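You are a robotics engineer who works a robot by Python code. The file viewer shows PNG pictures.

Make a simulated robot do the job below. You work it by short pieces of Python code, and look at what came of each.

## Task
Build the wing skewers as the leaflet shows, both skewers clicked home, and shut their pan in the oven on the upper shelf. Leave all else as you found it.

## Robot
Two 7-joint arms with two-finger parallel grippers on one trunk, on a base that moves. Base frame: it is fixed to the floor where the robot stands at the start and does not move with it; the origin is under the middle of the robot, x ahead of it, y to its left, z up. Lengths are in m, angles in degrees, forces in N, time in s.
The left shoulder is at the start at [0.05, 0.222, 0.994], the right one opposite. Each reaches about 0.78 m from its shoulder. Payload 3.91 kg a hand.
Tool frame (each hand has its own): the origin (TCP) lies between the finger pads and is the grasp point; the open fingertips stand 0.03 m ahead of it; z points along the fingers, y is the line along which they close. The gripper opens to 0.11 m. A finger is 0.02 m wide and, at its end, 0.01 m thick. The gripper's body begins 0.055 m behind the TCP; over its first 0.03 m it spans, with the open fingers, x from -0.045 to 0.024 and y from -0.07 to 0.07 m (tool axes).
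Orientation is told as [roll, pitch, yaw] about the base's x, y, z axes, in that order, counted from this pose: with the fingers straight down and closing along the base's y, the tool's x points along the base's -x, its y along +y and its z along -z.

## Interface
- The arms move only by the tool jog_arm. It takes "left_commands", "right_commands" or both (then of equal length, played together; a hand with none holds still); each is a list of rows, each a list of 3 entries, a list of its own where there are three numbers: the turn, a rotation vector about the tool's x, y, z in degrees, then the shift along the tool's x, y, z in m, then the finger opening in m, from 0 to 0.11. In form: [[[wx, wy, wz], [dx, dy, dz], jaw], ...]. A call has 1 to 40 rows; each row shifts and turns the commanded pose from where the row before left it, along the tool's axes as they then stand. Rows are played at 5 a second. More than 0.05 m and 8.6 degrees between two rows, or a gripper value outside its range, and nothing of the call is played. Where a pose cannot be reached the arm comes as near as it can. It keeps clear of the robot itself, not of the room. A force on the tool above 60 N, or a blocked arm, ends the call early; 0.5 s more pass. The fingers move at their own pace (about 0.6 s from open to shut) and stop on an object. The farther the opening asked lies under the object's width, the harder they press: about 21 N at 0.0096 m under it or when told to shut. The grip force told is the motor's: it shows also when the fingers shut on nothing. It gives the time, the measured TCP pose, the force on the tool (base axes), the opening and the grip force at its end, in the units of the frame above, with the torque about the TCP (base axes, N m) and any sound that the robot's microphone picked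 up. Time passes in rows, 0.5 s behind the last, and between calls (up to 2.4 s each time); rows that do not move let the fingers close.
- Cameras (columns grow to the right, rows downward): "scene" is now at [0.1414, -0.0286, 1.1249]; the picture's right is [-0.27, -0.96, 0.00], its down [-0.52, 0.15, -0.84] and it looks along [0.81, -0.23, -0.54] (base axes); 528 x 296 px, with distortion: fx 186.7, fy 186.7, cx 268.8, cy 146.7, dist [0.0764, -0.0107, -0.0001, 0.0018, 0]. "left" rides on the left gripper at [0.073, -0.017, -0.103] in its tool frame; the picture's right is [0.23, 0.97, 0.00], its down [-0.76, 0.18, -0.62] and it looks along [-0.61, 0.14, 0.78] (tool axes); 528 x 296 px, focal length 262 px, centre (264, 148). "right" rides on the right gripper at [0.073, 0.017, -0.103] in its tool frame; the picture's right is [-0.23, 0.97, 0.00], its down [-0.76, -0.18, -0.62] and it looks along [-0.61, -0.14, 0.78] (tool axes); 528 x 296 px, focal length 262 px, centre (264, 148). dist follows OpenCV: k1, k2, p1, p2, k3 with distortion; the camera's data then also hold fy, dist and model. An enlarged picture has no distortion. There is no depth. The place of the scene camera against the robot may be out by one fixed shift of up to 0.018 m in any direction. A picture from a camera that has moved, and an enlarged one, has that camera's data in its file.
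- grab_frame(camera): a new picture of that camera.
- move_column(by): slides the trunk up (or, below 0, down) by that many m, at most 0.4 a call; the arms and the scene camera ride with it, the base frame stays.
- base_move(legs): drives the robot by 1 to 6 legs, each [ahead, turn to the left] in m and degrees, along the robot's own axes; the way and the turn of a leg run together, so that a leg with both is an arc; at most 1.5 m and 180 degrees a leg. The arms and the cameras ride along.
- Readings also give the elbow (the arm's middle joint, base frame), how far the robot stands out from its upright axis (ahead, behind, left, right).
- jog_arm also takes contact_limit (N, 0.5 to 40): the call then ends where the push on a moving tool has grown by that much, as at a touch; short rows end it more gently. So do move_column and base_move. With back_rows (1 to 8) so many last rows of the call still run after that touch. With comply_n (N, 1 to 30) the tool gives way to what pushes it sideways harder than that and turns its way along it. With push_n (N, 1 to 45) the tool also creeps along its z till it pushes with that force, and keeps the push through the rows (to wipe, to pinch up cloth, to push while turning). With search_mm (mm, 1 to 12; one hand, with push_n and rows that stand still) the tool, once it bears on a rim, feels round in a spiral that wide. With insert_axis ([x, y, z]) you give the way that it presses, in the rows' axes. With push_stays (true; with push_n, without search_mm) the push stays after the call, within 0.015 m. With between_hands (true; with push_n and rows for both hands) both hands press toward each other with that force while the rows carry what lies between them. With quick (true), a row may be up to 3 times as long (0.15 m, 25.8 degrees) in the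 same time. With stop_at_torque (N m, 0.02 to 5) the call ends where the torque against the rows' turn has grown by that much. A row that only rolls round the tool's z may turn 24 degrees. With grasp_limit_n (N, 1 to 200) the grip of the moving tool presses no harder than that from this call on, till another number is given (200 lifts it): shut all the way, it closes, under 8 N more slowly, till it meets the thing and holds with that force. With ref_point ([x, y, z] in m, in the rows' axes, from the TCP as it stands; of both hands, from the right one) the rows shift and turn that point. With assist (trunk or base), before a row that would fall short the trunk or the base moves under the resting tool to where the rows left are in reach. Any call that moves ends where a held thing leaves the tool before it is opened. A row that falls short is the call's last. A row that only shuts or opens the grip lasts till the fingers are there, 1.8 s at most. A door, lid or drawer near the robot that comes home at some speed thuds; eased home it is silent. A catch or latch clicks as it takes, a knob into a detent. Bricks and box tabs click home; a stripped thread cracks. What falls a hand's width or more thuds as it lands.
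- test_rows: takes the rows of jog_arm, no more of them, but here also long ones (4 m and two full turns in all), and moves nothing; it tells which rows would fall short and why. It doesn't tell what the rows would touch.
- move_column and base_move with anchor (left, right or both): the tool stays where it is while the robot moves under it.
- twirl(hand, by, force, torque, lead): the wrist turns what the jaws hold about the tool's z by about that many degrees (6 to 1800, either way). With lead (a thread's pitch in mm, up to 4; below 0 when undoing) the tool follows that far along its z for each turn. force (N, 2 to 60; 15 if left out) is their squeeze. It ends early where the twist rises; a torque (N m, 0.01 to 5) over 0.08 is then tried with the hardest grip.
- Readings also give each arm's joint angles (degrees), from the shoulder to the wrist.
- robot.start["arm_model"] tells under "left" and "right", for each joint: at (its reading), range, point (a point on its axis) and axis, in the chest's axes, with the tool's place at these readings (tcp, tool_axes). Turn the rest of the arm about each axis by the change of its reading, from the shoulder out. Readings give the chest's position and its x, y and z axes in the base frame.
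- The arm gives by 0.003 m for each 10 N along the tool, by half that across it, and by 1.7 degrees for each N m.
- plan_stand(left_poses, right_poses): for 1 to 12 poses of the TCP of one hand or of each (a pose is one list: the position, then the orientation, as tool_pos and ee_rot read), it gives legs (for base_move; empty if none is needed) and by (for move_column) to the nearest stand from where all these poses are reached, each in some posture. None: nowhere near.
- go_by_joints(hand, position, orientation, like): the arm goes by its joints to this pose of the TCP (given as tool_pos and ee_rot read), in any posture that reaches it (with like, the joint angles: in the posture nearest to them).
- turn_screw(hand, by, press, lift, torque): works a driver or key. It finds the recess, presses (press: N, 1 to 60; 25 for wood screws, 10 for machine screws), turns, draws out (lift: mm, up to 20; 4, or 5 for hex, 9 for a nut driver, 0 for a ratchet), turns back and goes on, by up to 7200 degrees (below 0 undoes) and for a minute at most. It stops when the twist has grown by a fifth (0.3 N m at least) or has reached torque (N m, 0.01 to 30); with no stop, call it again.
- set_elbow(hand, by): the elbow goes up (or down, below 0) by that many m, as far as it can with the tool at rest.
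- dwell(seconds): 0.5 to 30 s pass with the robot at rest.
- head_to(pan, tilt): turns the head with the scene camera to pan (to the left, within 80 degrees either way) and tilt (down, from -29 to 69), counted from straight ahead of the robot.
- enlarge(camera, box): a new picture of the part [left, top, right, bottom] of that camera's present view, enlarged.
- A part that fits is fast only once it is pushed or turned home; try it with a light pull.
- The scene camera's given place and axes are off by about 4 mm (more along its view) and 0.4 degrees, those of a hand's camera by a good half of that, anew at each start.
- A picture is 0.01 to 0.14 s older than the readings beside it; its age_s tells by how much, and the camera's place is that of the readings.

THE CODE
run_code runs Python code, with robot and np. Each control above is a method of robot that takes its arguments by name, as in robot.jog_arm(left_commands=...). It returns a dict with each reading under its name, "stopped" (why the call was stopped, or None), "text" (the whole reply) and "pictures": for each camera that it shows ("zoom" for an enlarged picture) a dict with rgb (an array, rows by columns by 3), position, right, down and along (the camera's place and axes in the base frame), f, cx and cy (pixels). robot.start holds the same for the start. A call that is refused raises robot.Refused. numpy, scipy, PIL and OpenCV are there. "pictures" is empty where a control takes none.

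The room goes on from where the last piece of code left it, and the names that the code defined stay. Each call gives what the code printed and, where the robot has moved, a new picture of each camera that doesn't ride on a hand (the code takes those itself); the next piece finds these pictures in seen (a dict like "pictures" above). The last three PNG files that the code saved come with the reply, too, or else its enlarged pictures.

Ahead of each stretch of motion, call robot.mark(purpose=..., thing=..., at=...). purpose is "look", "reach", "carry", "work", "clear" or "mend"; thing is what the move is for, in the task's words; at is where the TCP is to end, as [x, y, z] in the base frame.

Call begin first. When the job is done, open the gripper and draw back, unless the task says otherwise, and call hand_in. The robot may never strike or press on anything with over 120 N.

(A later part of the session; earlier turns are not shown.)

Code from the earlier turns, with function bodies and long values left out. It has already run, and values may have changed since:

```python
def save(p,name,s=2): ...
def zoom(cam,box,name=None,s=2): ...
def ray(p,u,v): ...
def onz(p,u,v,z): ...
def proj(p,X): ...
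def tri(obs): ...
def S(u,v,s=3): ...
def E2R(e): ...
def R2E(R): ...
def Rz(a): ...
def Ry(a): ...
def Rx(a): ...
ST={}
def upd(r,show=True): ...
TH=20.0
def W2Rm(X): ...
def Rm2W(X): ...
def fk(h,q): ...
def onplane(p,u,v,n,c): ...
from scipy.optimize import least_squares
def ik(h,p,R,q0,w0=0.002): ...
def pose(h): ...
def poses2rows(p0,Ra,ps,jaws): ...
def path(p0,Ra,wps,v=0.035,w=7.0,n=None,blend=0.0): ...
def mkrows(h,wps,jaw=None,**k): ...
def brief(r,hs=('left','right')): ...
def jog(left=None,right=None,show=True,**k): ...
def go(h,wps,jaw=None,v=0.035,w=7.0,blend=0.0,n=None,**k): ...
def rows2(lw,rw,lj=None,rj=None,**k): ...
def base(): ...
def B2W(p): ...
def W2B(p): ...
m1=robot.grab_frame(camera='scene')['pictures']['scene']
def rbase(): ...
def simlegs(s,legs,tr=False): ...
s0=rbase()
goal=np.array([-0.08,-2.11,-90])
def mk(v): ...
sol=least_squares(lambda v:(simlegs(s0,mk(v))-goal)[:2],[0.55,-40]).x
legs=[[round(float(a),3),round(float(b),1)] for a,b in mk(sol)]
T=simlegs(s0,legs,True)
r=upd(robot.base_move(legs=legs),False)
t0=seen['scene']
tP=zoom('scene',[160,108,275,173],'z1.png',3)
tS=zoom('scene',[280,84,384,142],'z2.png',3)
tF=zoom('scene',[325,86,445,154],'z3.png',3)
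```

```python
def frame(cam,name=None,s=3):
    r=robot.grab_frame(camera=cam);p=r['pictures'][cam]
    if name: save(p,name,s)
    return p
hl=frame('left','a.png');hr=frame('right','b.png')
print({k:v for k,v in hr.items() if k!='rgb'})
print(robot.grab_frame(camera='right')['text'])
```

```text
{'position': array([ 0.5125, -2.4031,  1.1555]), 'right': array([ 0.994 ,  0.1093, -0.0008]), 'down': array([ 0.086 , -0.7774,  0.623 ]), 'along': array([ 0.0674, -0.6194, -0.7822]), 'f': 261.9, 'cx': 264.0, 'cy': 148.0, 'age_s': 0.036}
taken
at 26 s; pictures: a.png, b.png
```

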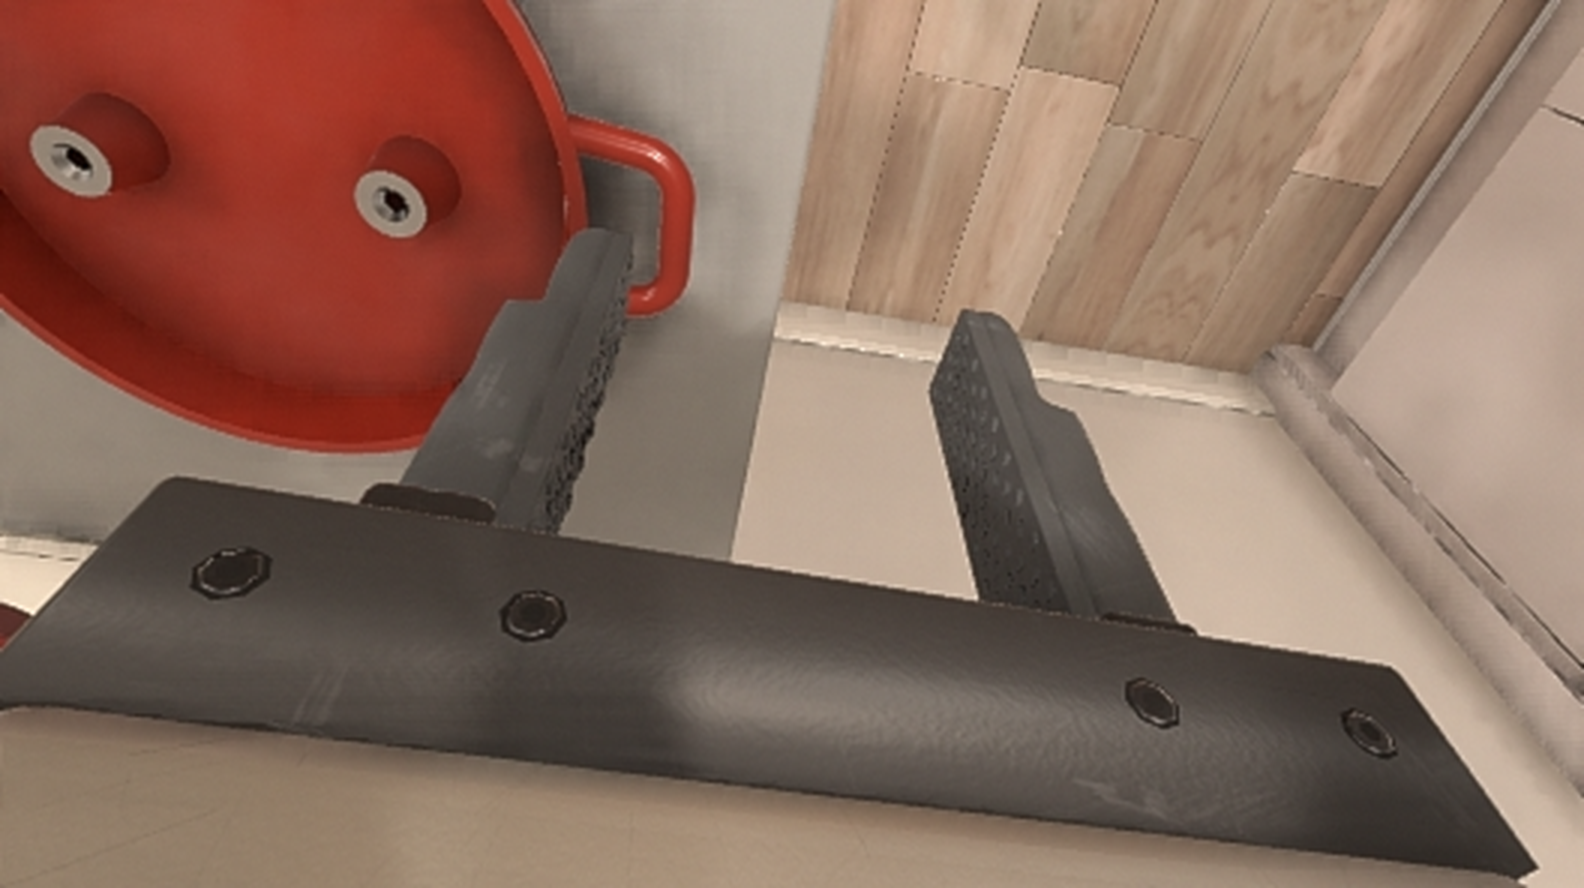

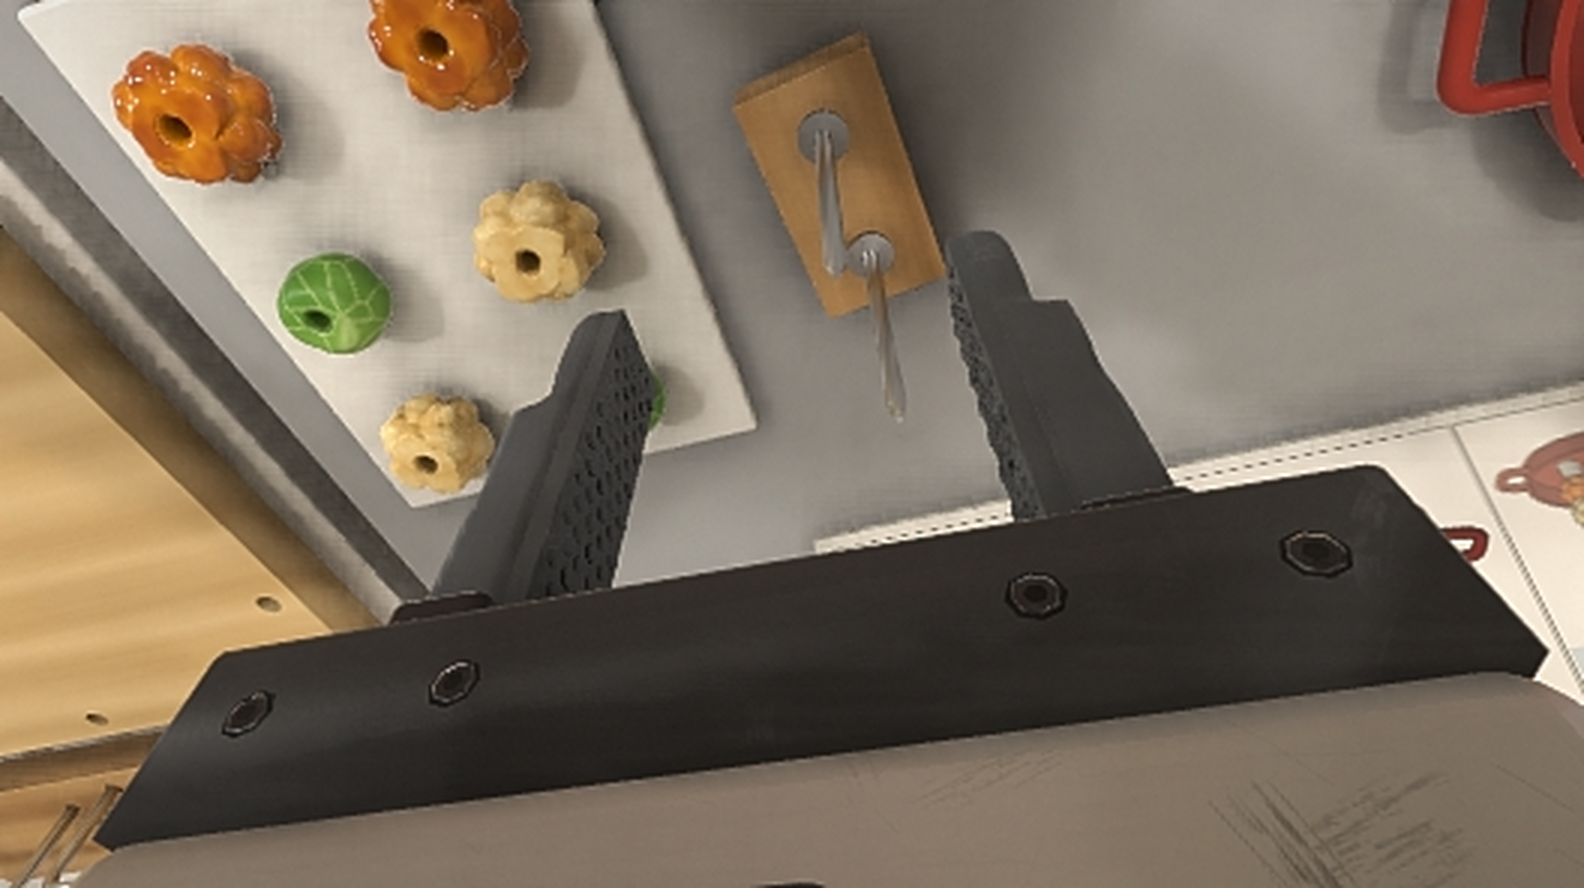

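```python
def S(u,v,s=3): return ((u+0.5)/s,(v+0.5)/s)
TO=base()[0].copy();TA=-70.0
def T2W(p): return TO+Rz(TA)@np.array(p,float)
def W2T(p): return Rz(-TA)@(np.array(p,float)-TO)
def TR(yaw=0,pitch=0,roll=0): return E2R([roll,pitch,TA+yaw])
OBS=dict(
 colN=[(tS,807,657),(hr,823,135)],colF=[(tS,686,481),(hr,869,254)],
 tipN=[(tS,990,266),(hr,833,272)],tipF=[(tS,840,75),(hr,898,418)],
 blk1=[(tS,969,714),(hr,734,106)],blk2=[(tS,745,781),(hr,867,44)],blk3=[(tS,742,390),(hr,831,318)],
 o1=[(tF,760,646),(hr,432,44)],o2=[(tF,1163,574),(hr,173,129)],p1=[(tF,619,387),(hr,527,261)],g2=[(tF,971,327),(hr,316,320)],p2=[(tF,800,108),(hr,426,464)],
 sL=[(tP,585,473),(hl,390,203)],sR=[(tP,992,392),(hl,71,160)])
for n,o in OBS.items():
    X,e=tri([(p,*S(u,v)) for p,u,v in o]);print(n,W2T(X),e)
print(W2T(pose('left')[0]),W2T(pose('right')[0]),W2T(t0['position']))
hz=zoom('right',[225,25,335,100],'z1.png',3)
hz2=zoom('right',[240,72,350,147],'z2.png',3)
hlz=zoom('left',[0,20,165,113],'z3.png',3)
print(hz['rgb'].shape,hz['f'],hz['cx'],hz['cy'])
```

```text
colN [ 0.4182 -0.2617  0.8819] [0.0064, 0.0064]
colF [ 0.4671 -0.2549  0.878 ] [0.0063, 0.0063]
tipN [ 0.4206 -0.2635  0.9802] [0.0061, 0.0061]
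tipF [ 0.471  -0.2563  0.9773] [0.0054, 0.0054]
blk1 [ 0.4018 -0.2885  0.88  ] [0.006, 0.006]
blk2 [ 0.3947 -0.2417  0.8788] [0.0066, 0.0066]
blk3 [ 0.4915 -0.2755  0.8753] [0.0054, 0.0054]
o1 [ 0.3569 -0.3662  0.9016] [0.0052, 0.0052]
o2 [ 0.3572 -0.4529  0.9072] [0.0039, 0.0039]
p1 [ 0.4291 -0.3717  0.8981] [0.0054, 0.0054]
g2 [ 0.4264 -0.4497  0.9079] [0.0045, 0.0045]
p2 [ 0.5047 -0.4556  0.8979] [0.0047, 0.0047]
sL [0.4237 0.1108 0.8909] [0.007, 0.007]
sR [0.4304 0.0293 0.8886] [0.0065, 0.0065]
[0.3883 0.2183 0.9899] [ 0.4009 -0.2729  1.0505] [ 0.1224 -0.0136  1.3192]
(296, 528, 3) 1033.6 200.9 485.4
at 26 s; pictures: z1.png, z2.png, z3.png
```

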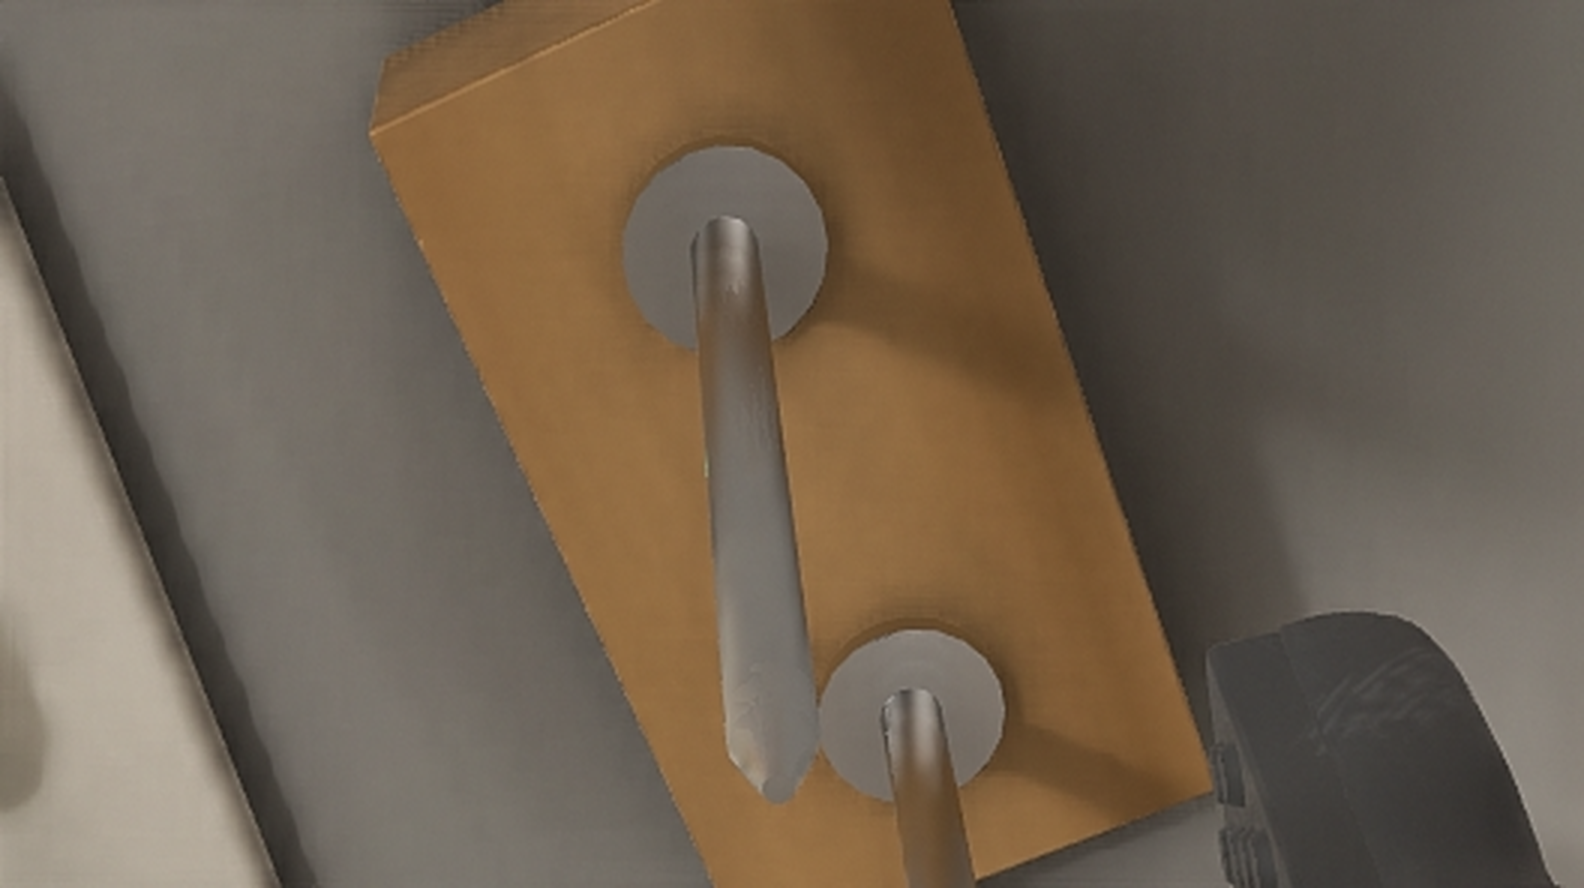

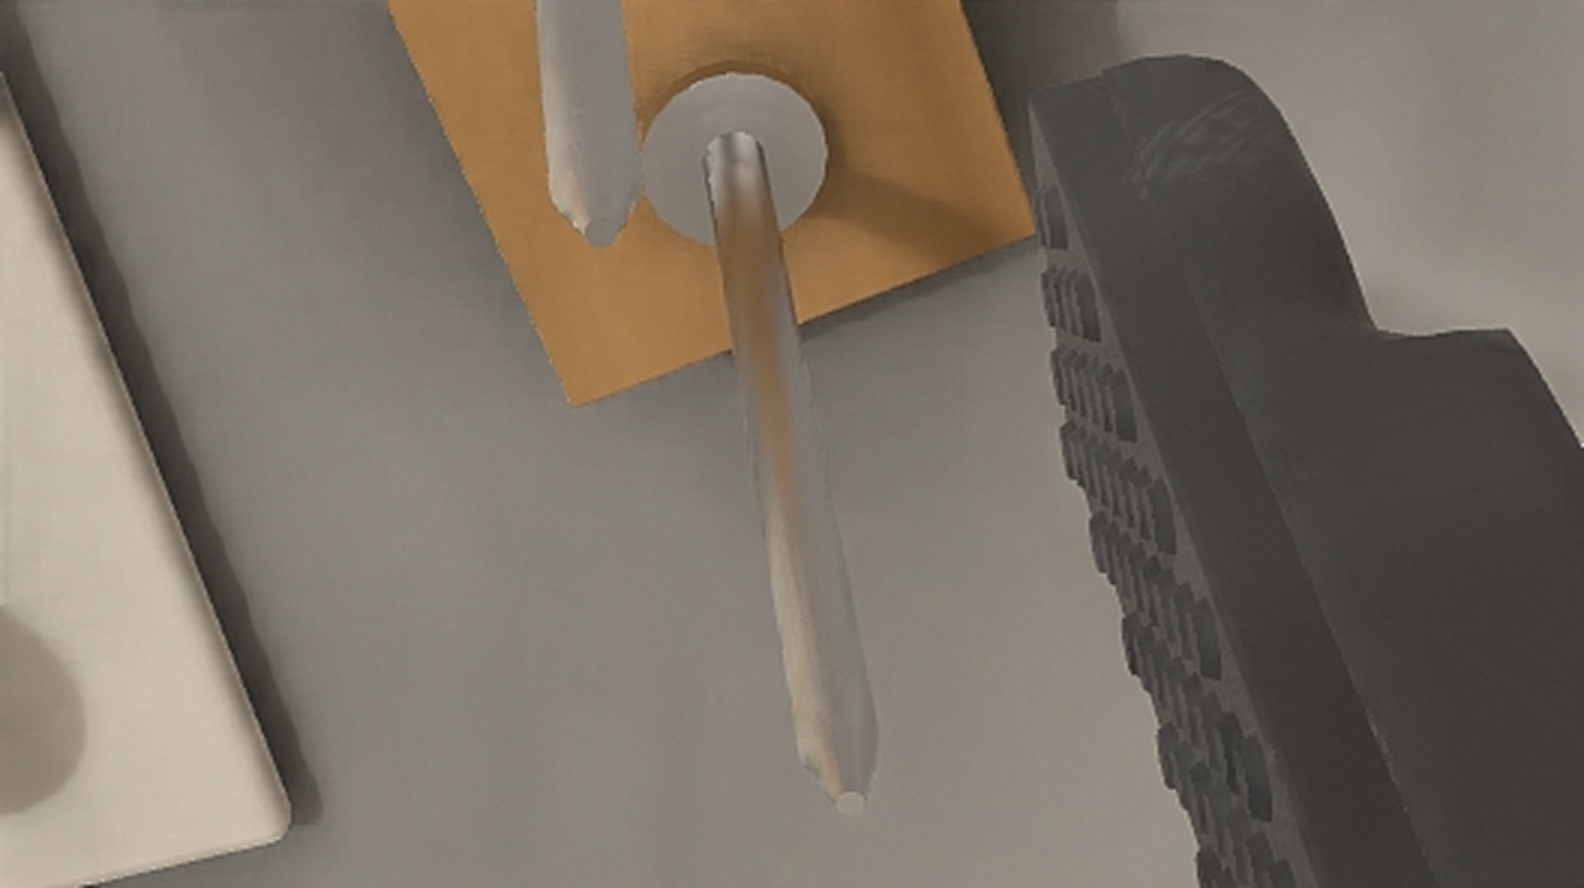

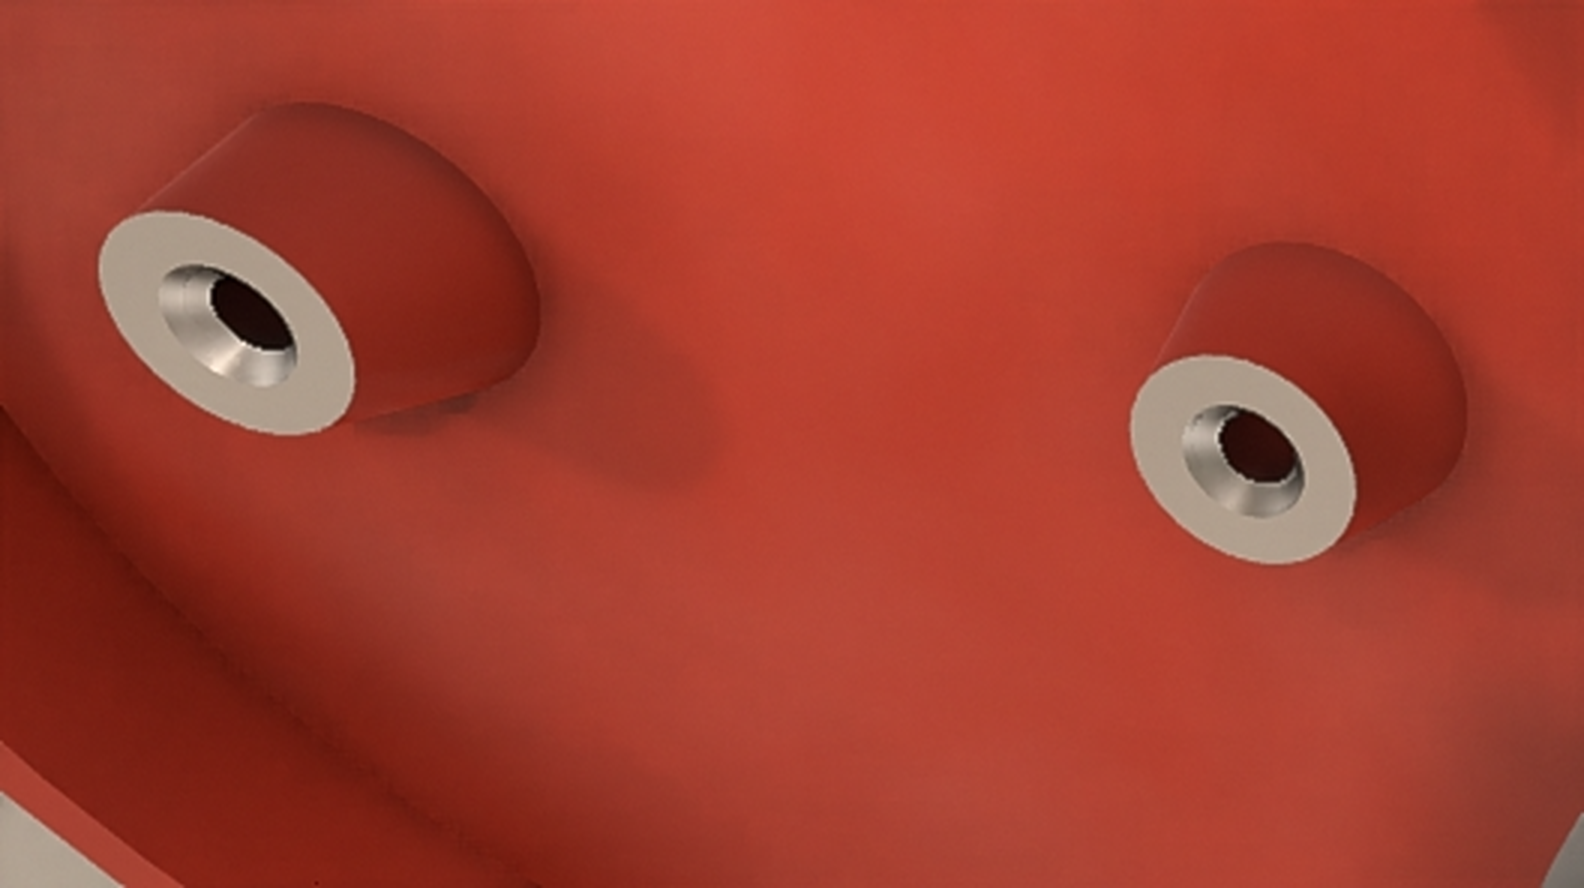

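```python
def tag(p,cam):
    p['cam']=cam;p['st']=dict(ST);return p
for p_ in (t0,tP,tS,tF): tag(p_,'scene')
for p_ in (hr,hz,hz2): tag(p_,'right')
for p_ in (hl,hlz): tag(p_,'left')
def zoom(cam,box,name=None,s=3):
    p=tag(robot.enlarge(camera=cam,box=[int(b) for b in box])['pictures']['zoom'],cam)
    if name: save(p,name,s)
    return p
def frame(cam,name=None,s=3):
    p=tag(robot.grab_frame(camera=cam)['pictures'][cam],cam)
    if name: save(p,name,s)
    return p
def zoomat(cam,X,w=88,name=None,s=3):
    p=frame(cam);u,v=proj(p,X);h=round(w*296/528)
    l=int(np.clip(round(u-w/2),0,528-w));t=int(np.clip(round(v-h/2),0,296-h))
    return zoom(cam,[l,t,l+w,t+h],name,s)
pr,Rr_=pose('right');pl,Rl_=pose('left')
cR=zoomat('scene',pr+Rr_@[0,0,-0.02],110,'z1.png')
cL=zoomat('scene',pl+Rl_@[0,0,-0.02],110,'z2.png')
cRh=zoom('right',[180,62,356,161],'z3.png')
```

```text
at 26 s; pictures: z1.png, z2.png, z3.png
```

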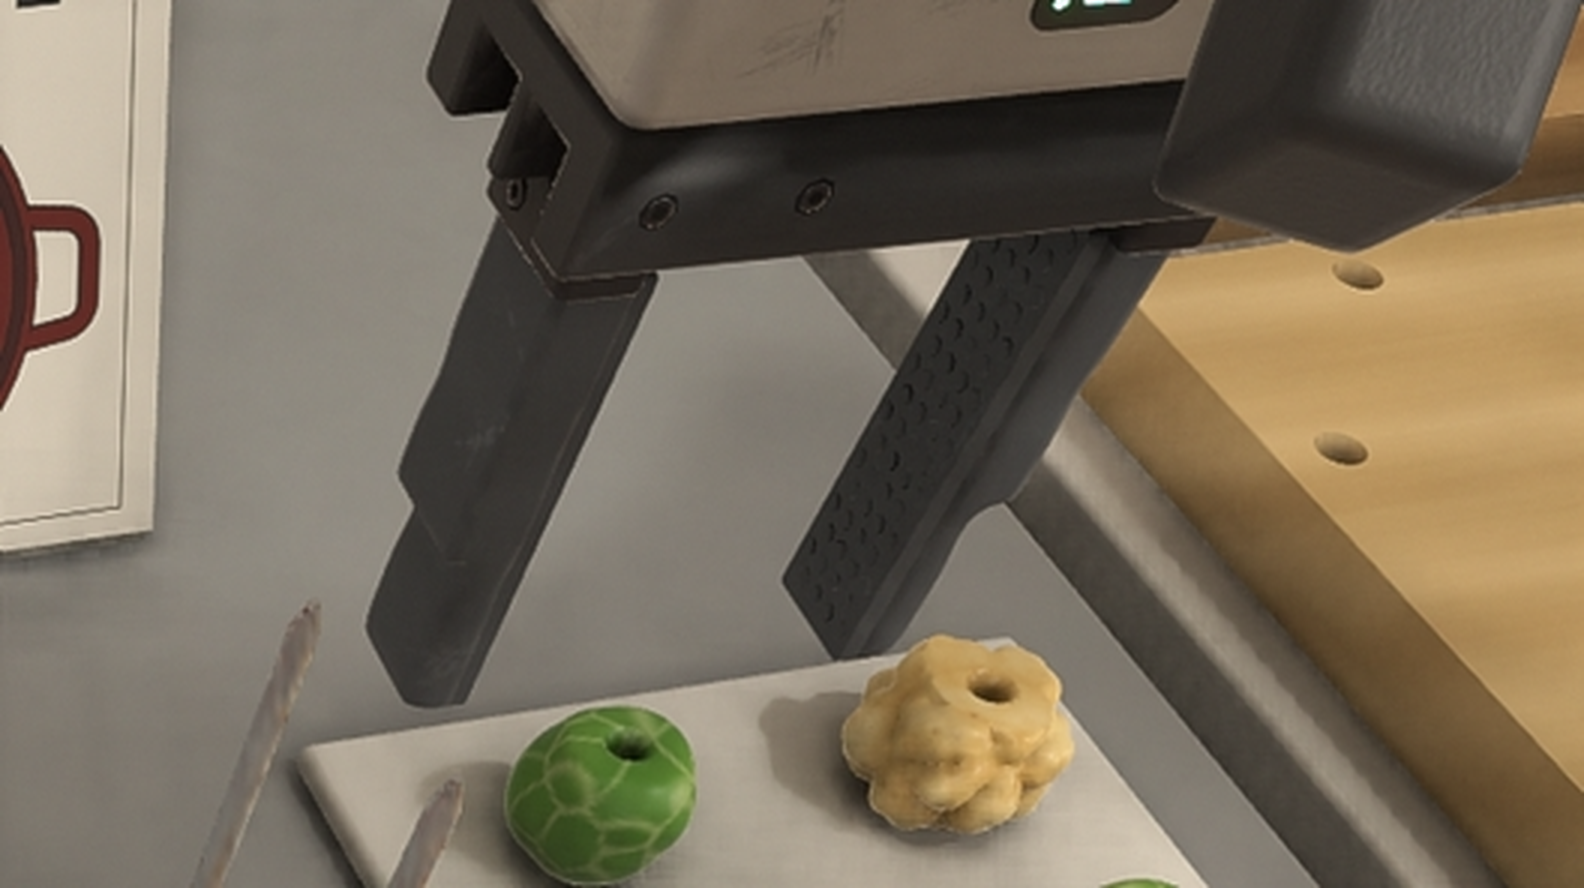

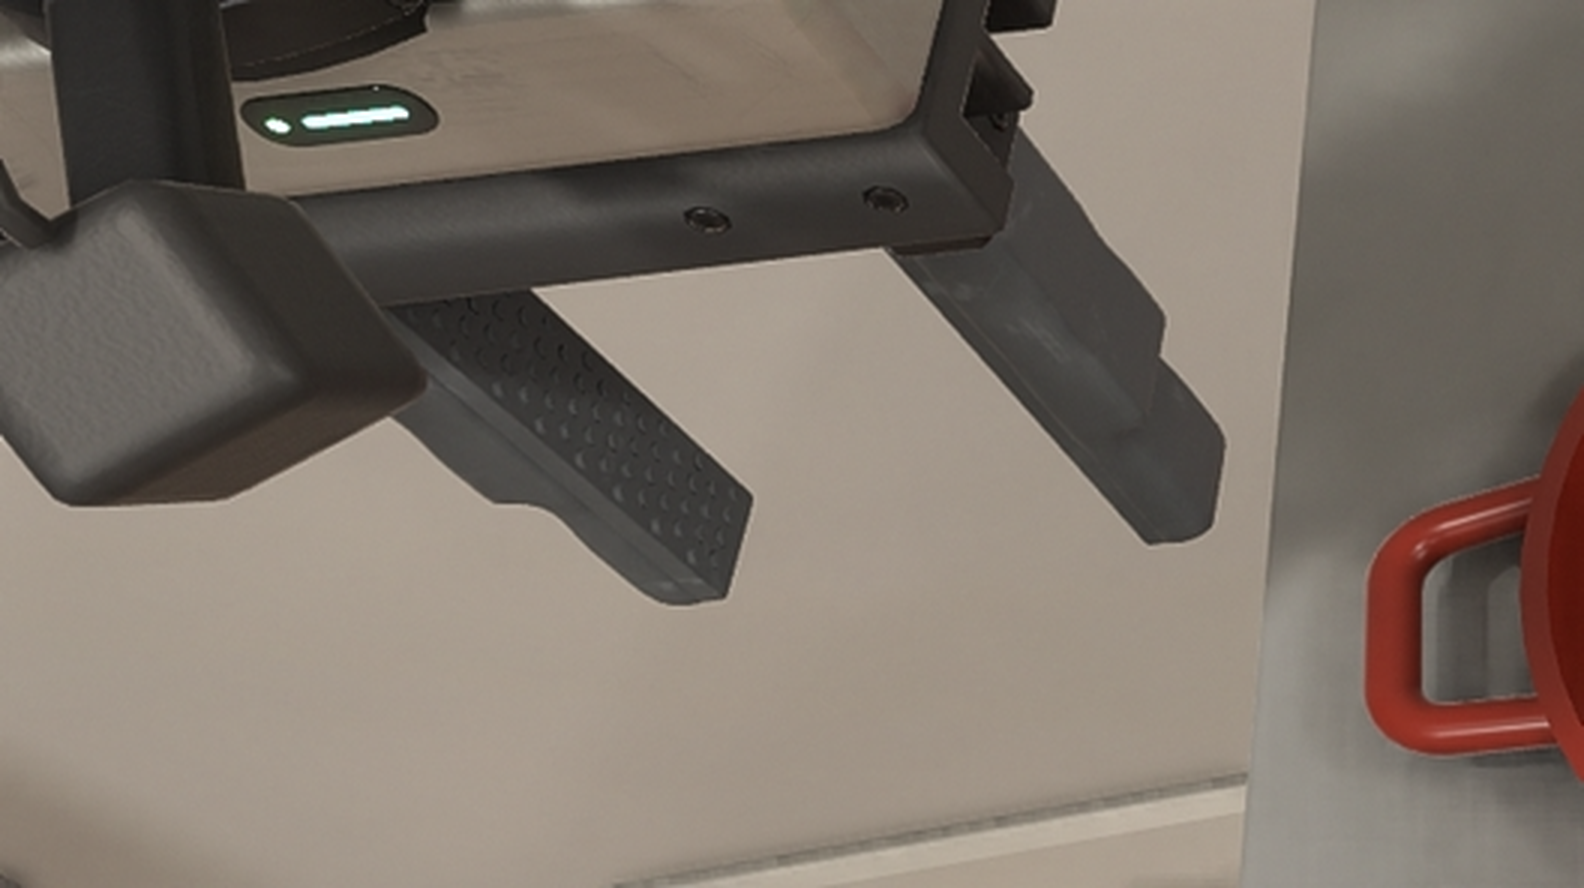

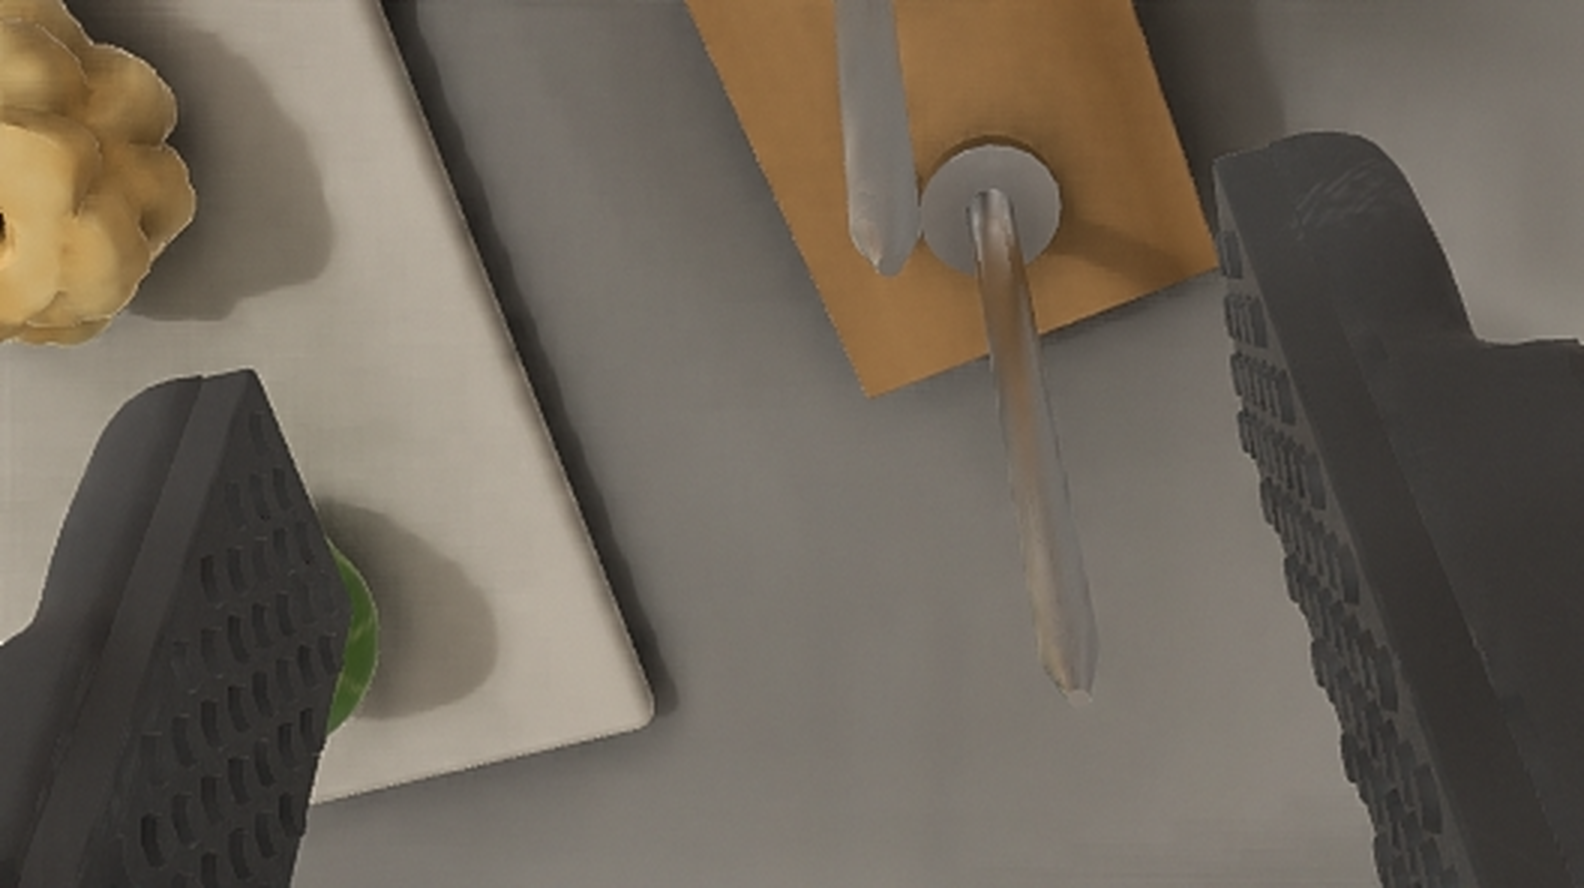

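```python
WO=[]  # (name,pic,u,v,sigma px in 3x picture)
TOb=[] # (hand,kind,a,b,pic,u,v)
def addw(n,p,u,v,s=2.): WO.append((n,p,u,v,s))
for n,o in OBS.items():
    for p_,u,v in o: addw(n,p_,u,v,2. if n[:3] in('col','blk','sL','sR') else 3.)
for a in [('colN',hz,725,248),('colF',hz,911,715),('tipN',hz,778,789),('tipF',hz2,850,802),('blk1',hz,370,133),('blk3',hz2,575,407),('sL',hlz,1243,459),('sR',hlz,228,323)]: addw(*a)
TOb+=[('right','f',1,1,cR,464,704),('right','f',1,-1,cR,836,660),('right','f',-1,-1,cR,782,580),('right','s',1,1,cR,658,212),('right','s',0,1,cR,814,196),
('right','f',1,-1,cRh,251,368),('right','f',-1,-1,cRh,351,604),('right','f',1,1,cRh,1213,158),
('right','s',1,-1,hr,247,712),('right','s',0,-1,hr,454,682),('right','s',0,1,hr,1036,594),('right','s',1,1,hr,1316,552),
('left','f',1,1,cL,726,599),('left','f',-1,1,cL,753,496),('left','f',1,-1,cL,1149,545),('left','s',0,-1,cL,707,220),('left','s',1,-1,cL,885,199),
('left','s',1,-1,hl,231,572),('left','s',0,-1,hl,533,614),('left','s',0,1,hl,1152,702),('left','s',1,1,hl,1369,732),
('left','f',1,-1,hl,631,235),('left','f',1,1,hl,963,309),('left','f',-1,1,hl,930,390)]
CAL={c:np.zeros(6) for c in('scene','left','right')}
def rv(w):
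    K=np.array([[0,-w[2],w[1]],[w[2],0,-w[0]],[-w[1],w[0],0]]);return np.eye(3)+K+K@K/2
def cor(p,cal=None,ex=None):
    c=(cal or CAL)[p['cam']];M=np.array([p['right'],p['down'],p['along']]).T
    dp=Rz(p['st']['robot x, y, heading'][2])@c[:3] if p['cam']=='scene' else M@c[:3]
    w=c[3:]
    if ex is not None: dp=dp+ex[:3];w=w+ex[3:]
    M=M@rv(w);q=dict(p);q.update(position=p['position']+dp,right=M[:,0],down=M[:,1],along=M[:,2]);return q
CONS=[lambda P:(P['colN'][2]-P['colF'][2])/0.0003,lambda P:(P['tipN'][2]-P['tipF'][2])/0.0003,lambda P:(P['sL'][2]-P['sR'][2])/0.0003,
 lambda P:(P['blk1'][2]-P['blk3'][2])/0.0003,lambda P:(P['blk1'][2]-P['blk2'][2])/0.0003,lambda P:(P['o1'][2]-P['o2'][2])/0.001,lambda P:(P['p1'][2]-P['p2'][2])/0.001]
PT={}
def skey(p): return (p['cam'],tuple(np.round(p['position'],4)))
def BA(verbose=True):
    names=sorted({o[0] for o in WO});sts=sorted({skey(o[1]) for o in WO})
    X0=[PT[n] if n in PT else tri([(cor(o[1]),*S(o[2],o[3])) for o in WO if o[0]==n])[0] for n in names]
    g0=np.array([0.0095,0.0005,0.03,0.024,0.03,0.056,-0.064]);gs=np.array([0.001,0.001,0.0005,0.002,0.01,0.01,0.01])
    x0=np.r_[CAL['scene'],CAL['left'],CAL['right'],g0,np.ravel(X0),np.zeros(6*len(sts))]
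    def un(x):
        cal=dict(scene=x[:6],left=x[6:12],right=x[12:18]);g=x[18:25];P=dict(zip(names,x[25:25+3*len(names)].reshape(-1,3)));E=dict(zip(sts,x[25+3*len(names):].reshape(-1,6)));return cal,g,P,E
    def f(x):
        cal,g,P,E=un(x);r=[];C={}
        for n,p,u,v,s in WO:
            if id(p) not in C: C[id(p)]=cor(p,cal,E[skey(p)])
            r+=list((proj(C[id(p)],P[n])-S(u,v))*3/s)
        C={}
        for h,k,a,b,p,u,v in TOb:
            st=p['st'];X=[a*g[0],b*(st[h+'_width']/2+g[1]),g[2]] if k=='f' else [g[3],b*g[4+a],g[6]]
            if id(p) not in C: C[id(p)]=cor(p,cal)
            if 'R'+h not in p: p['R'+h]=E2R(st[h+'_ee_rot'])
            r+=list((proj(C[id(p)],np.array(st[h+'_tool_pos'])+p['R'+h]@X)-S(u,v))*3/(8. if p['cam']=='scene' else 2.5))
        r+=list(cal['scene']/np.r_[[0.012]*3,[0.006]*3])
        for h in('left','right'): r+=list(cal[h]/np.r_[0.002,0.002,0.003,[0.004]*3])
        r+=list((g-g0)/gs)
        for k in sts: r+=list(E[k]/np.r_[[0.0005]*3,[0.001]*3])
        r+=[c(P) for c in CONS]
        return np.array(r)
    s=least_squares(f,x0,x_scale=0.001,loss='soft_l1',f_scale=2,max_nfev=30);cal,g,P,E=un(s.x);CAL.update(cal);PT.update(P)
    if verbose:
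        print('cal',cal,'g',g);r=f(s.x);print('rms',np.sqrt(np.mean(r**2)),'max',np.abs(r).max(),np.abs(r).argmax()//2)
        sd=np.sqrt(np.diag(np.linalg.pinv(s.jac.T@s.jac)))[25:25+3*len(names)].reshape(-1,3)
        for n,e in zip(names,sd): print(n,W2T(P[n]),e)
BA()
```

```text
cal {'scene': array([-0.0161, -0.002 , -0.0041,  0.0024,  0.0031, -0.012 ]), 'left': array([ 0.0009, -0.0004,  0.0025,  0.0015,  0.0016,  0.0013]), 'right': array([ 0.0003, -0.0011, -0.0014,  0.0006,  0.0011,  0.0027])} g [ 0.0095  0.0009  0.0299  0.0229  0.0253  0.0461 -0.0641]
rms 0.39832827645304625 max 1.991889086942276 62
blk1 [ 0.3973 -0.2922  0.8739] [0.0006 0.0011 0.0019]
blk2 [ 0.3891 -0.2439  0.874 ] [0.0006 0.0011 0.0019]
blk3 [ 0.4851 -0.2772  0.874 ] [0.0006 0.0014 0.0019]
colF [ 0.4607 -0.2563  0.8767] [0.0006 0.0013 0.0019]
colN [ 0.4134 -0.2643  0.8768] [0.0006 0.0011 0.0019]
g2 [ 0.4293 -0.4667  0.8905] [0.0032 0.0041 0.0046]
o1 [ 0.3531 -0.374   0.8906] [0.0013 0.0015 0.0025]
o2 [ 0.3558 -0.4696  0.8907] [0.002  0.0018 0.0026]
p1 [ 0.4267 -0.3781  0.8896] [0.0017 0.0028 0.0035]
p2 [ 0.5047 -0.4642  0.8896] [0.0023 0.0039 0.0036]
sL [0.4236 0.11   0.875 ] [0.0007 0.0011 0.0018]
sR [0.4298 0.0261 0.875 ] [0.0007 0.0013 0.0018]
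tipF [ 0.4619 -0.2565  0.9791] [0.0005 0.0013 0.0016]
tipN [ 0.4144 -0.2647  0.9791] [0.0005 0.0011 0.0016]
at 26 s; pictures: none, as the robot has not moved
```

```python
def Tz(p,u,v,z): return W2T(onz(cor(p),*S(u,v),z))
rim=[(850,81),(1050,116),(1200,243),(1258,420),(1200,610),(1000,790),(700,860),(480,803),(345,667),(307,530),(330,410),(450,235),(650,117)]
Pm=np.array([Tz(tP,u,v,0.877) for u,v in rim])
c=least_squares(lambda c:np.hypot(*(Pm[:,:2]-c[:2]).T)-c[2],[0.43,0.07,0.1]);print(c.x,c.fun)
for n,(u,v) in dict(Lout=(163,570),Lin=(216,570),Lfar=(325,415),Lnear=(343,667),Rout=(1385,320),Rin=(1343,335),c1=(205,452),c2=(215,675)).items(): print(n,Tz(tP,u,v,0.871))
print('edge',Tz(tP,110,0,0.85),Tz(tP,42,880,0.85))
cN=W2T(PT['colN']);tN=W2T(PT['tipN']);gN=(cN*0.4+tN*0.6)
L,Rr=rows2([(T2W([0.385,0.31,0.94]),TR(roll=-80))],[(T2W([gN[0],gN[1],1.02]),TR())],lj=0.03,rj=0.03,w=7.5)
print(len(L),robot.test_rows(left_commands=L,right_commands=Rr)['text'])
def chest(): return np.array(ST['chest position']),np.array(ST['chest axes']).T
def ikw(h,p,R,q0=None):
    o,C=chest();s,ep,er=ik(h,C.T@(np.array(p)-o),C.T@R,ST[h+'_joint angles'] if q0 is None else q0);return s,ep,er,o+C@fk(h,s)[2][3]
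s=ikw('left',T2W([0.385,0.31,0.94]),TR(roll=-80));print(s,W2T(s[3]))
```

```text
[0.4244 0.0677 0.0965] [ 0.      0.0013 -0.0007 -0.0002 -0.     -0.0001 -0.      0.0003 -0.
  0.0004 -0.0002 -0.0003 -0.0005]
Lout [0.4166 0.1947 0.871 ]
Lin [0.4147 0.1842 0.871 ]
Lfar [0.45   0.1649 0.871 ]
Lnear [0.3874 0.1579 0.871 ]
Rout [ 0.4366 -0.0583  0.871 ]
Rin [ 0.4342 -0.0488  0.871 ]
c1 [0.4447 0.1888 0.871 ]
c2 [0.3899 0.1825 0.871 ]
edge [0.6021 0.2323 0.85  ] [0.3618 0.2215 0.85  ]
13 every row is in reach
(array([  8.7232,  49.5684,  -9.979 ,  71.442 , 130.1301, -95.1453,
       -11.8891]), np.float64(1.3064379998997698e-06), np.float64(0.0006541617301830669), array([ 1.0966, -1.9565,  1.039 ])) [0.1085 0.4462 1.039 ]
at 26 s; pictures: scene
```

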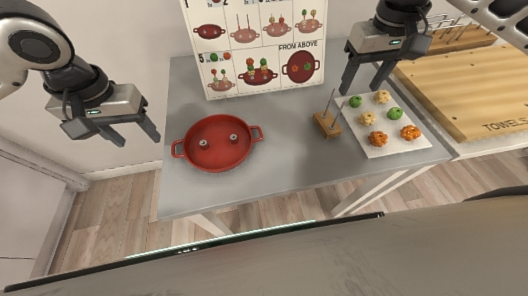

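```python
gp=T2W([gN[0],gN[1],0.953])
L,Rr=rows2([(T2W([0.385,0.31,0.94]),TR(roll=-80))],[(T2W([gN[0],gN[1],1.022]),TR()),(gp,TR())],lj=0.03,rj=0.028,w=7.5,blend=0.01)
robot.mark(purpose="reach", thing="first skewer", at=gp.tolist())
r=jog(left=L,right=Rr)
print(W2T(pose('right')[0]),gN)
h1=frame('right','a.png');l1=frame('left','b.png')
s1=zoomat('scene',gp+[0,0,-0.025],100,'c.png')
```

```text
t 29.2 stopped None base [0.6403, -2.0076, -71.0] chest [0.6425, -2.011, 1.2295]
  left [1.0634, -2.2627, 0.9407] [-80.1, -0.1, -70.1] F [-0.2, 0.3, -0.3] T [-0.01, 0.0, 0.01] w 0.0298 g 0.0 q [15.8, 60.3, -32.3, 71.7, 146.1, -87.1, -20.7] elb [1.1268, -1.9543, 1.0823]
  right [0.5323, -2.487, 0.9528] [-0.1, 0.0, -70.1] F [-0.2, 0.4, 0.5] T [0.0, 0.01, -0.02] w 0.0283 g 0.0 q [53.0, 55.7, -60.2, 108.5, 70.5, -94.4, 46.2] elb [0.2775, -2.3572, 1.1296]
  >> left joints allow a turn about the tool's z of: [170.0, -200.0]
  >> right joints allow a turn about the tool's z of: [130.0, -220.0]
[ 0.4141 -0.2655  0.9528] [ 0.414  -0.2645  0.9382]
at 29 s; pictures: scene, a.png, b.png, c.png
```

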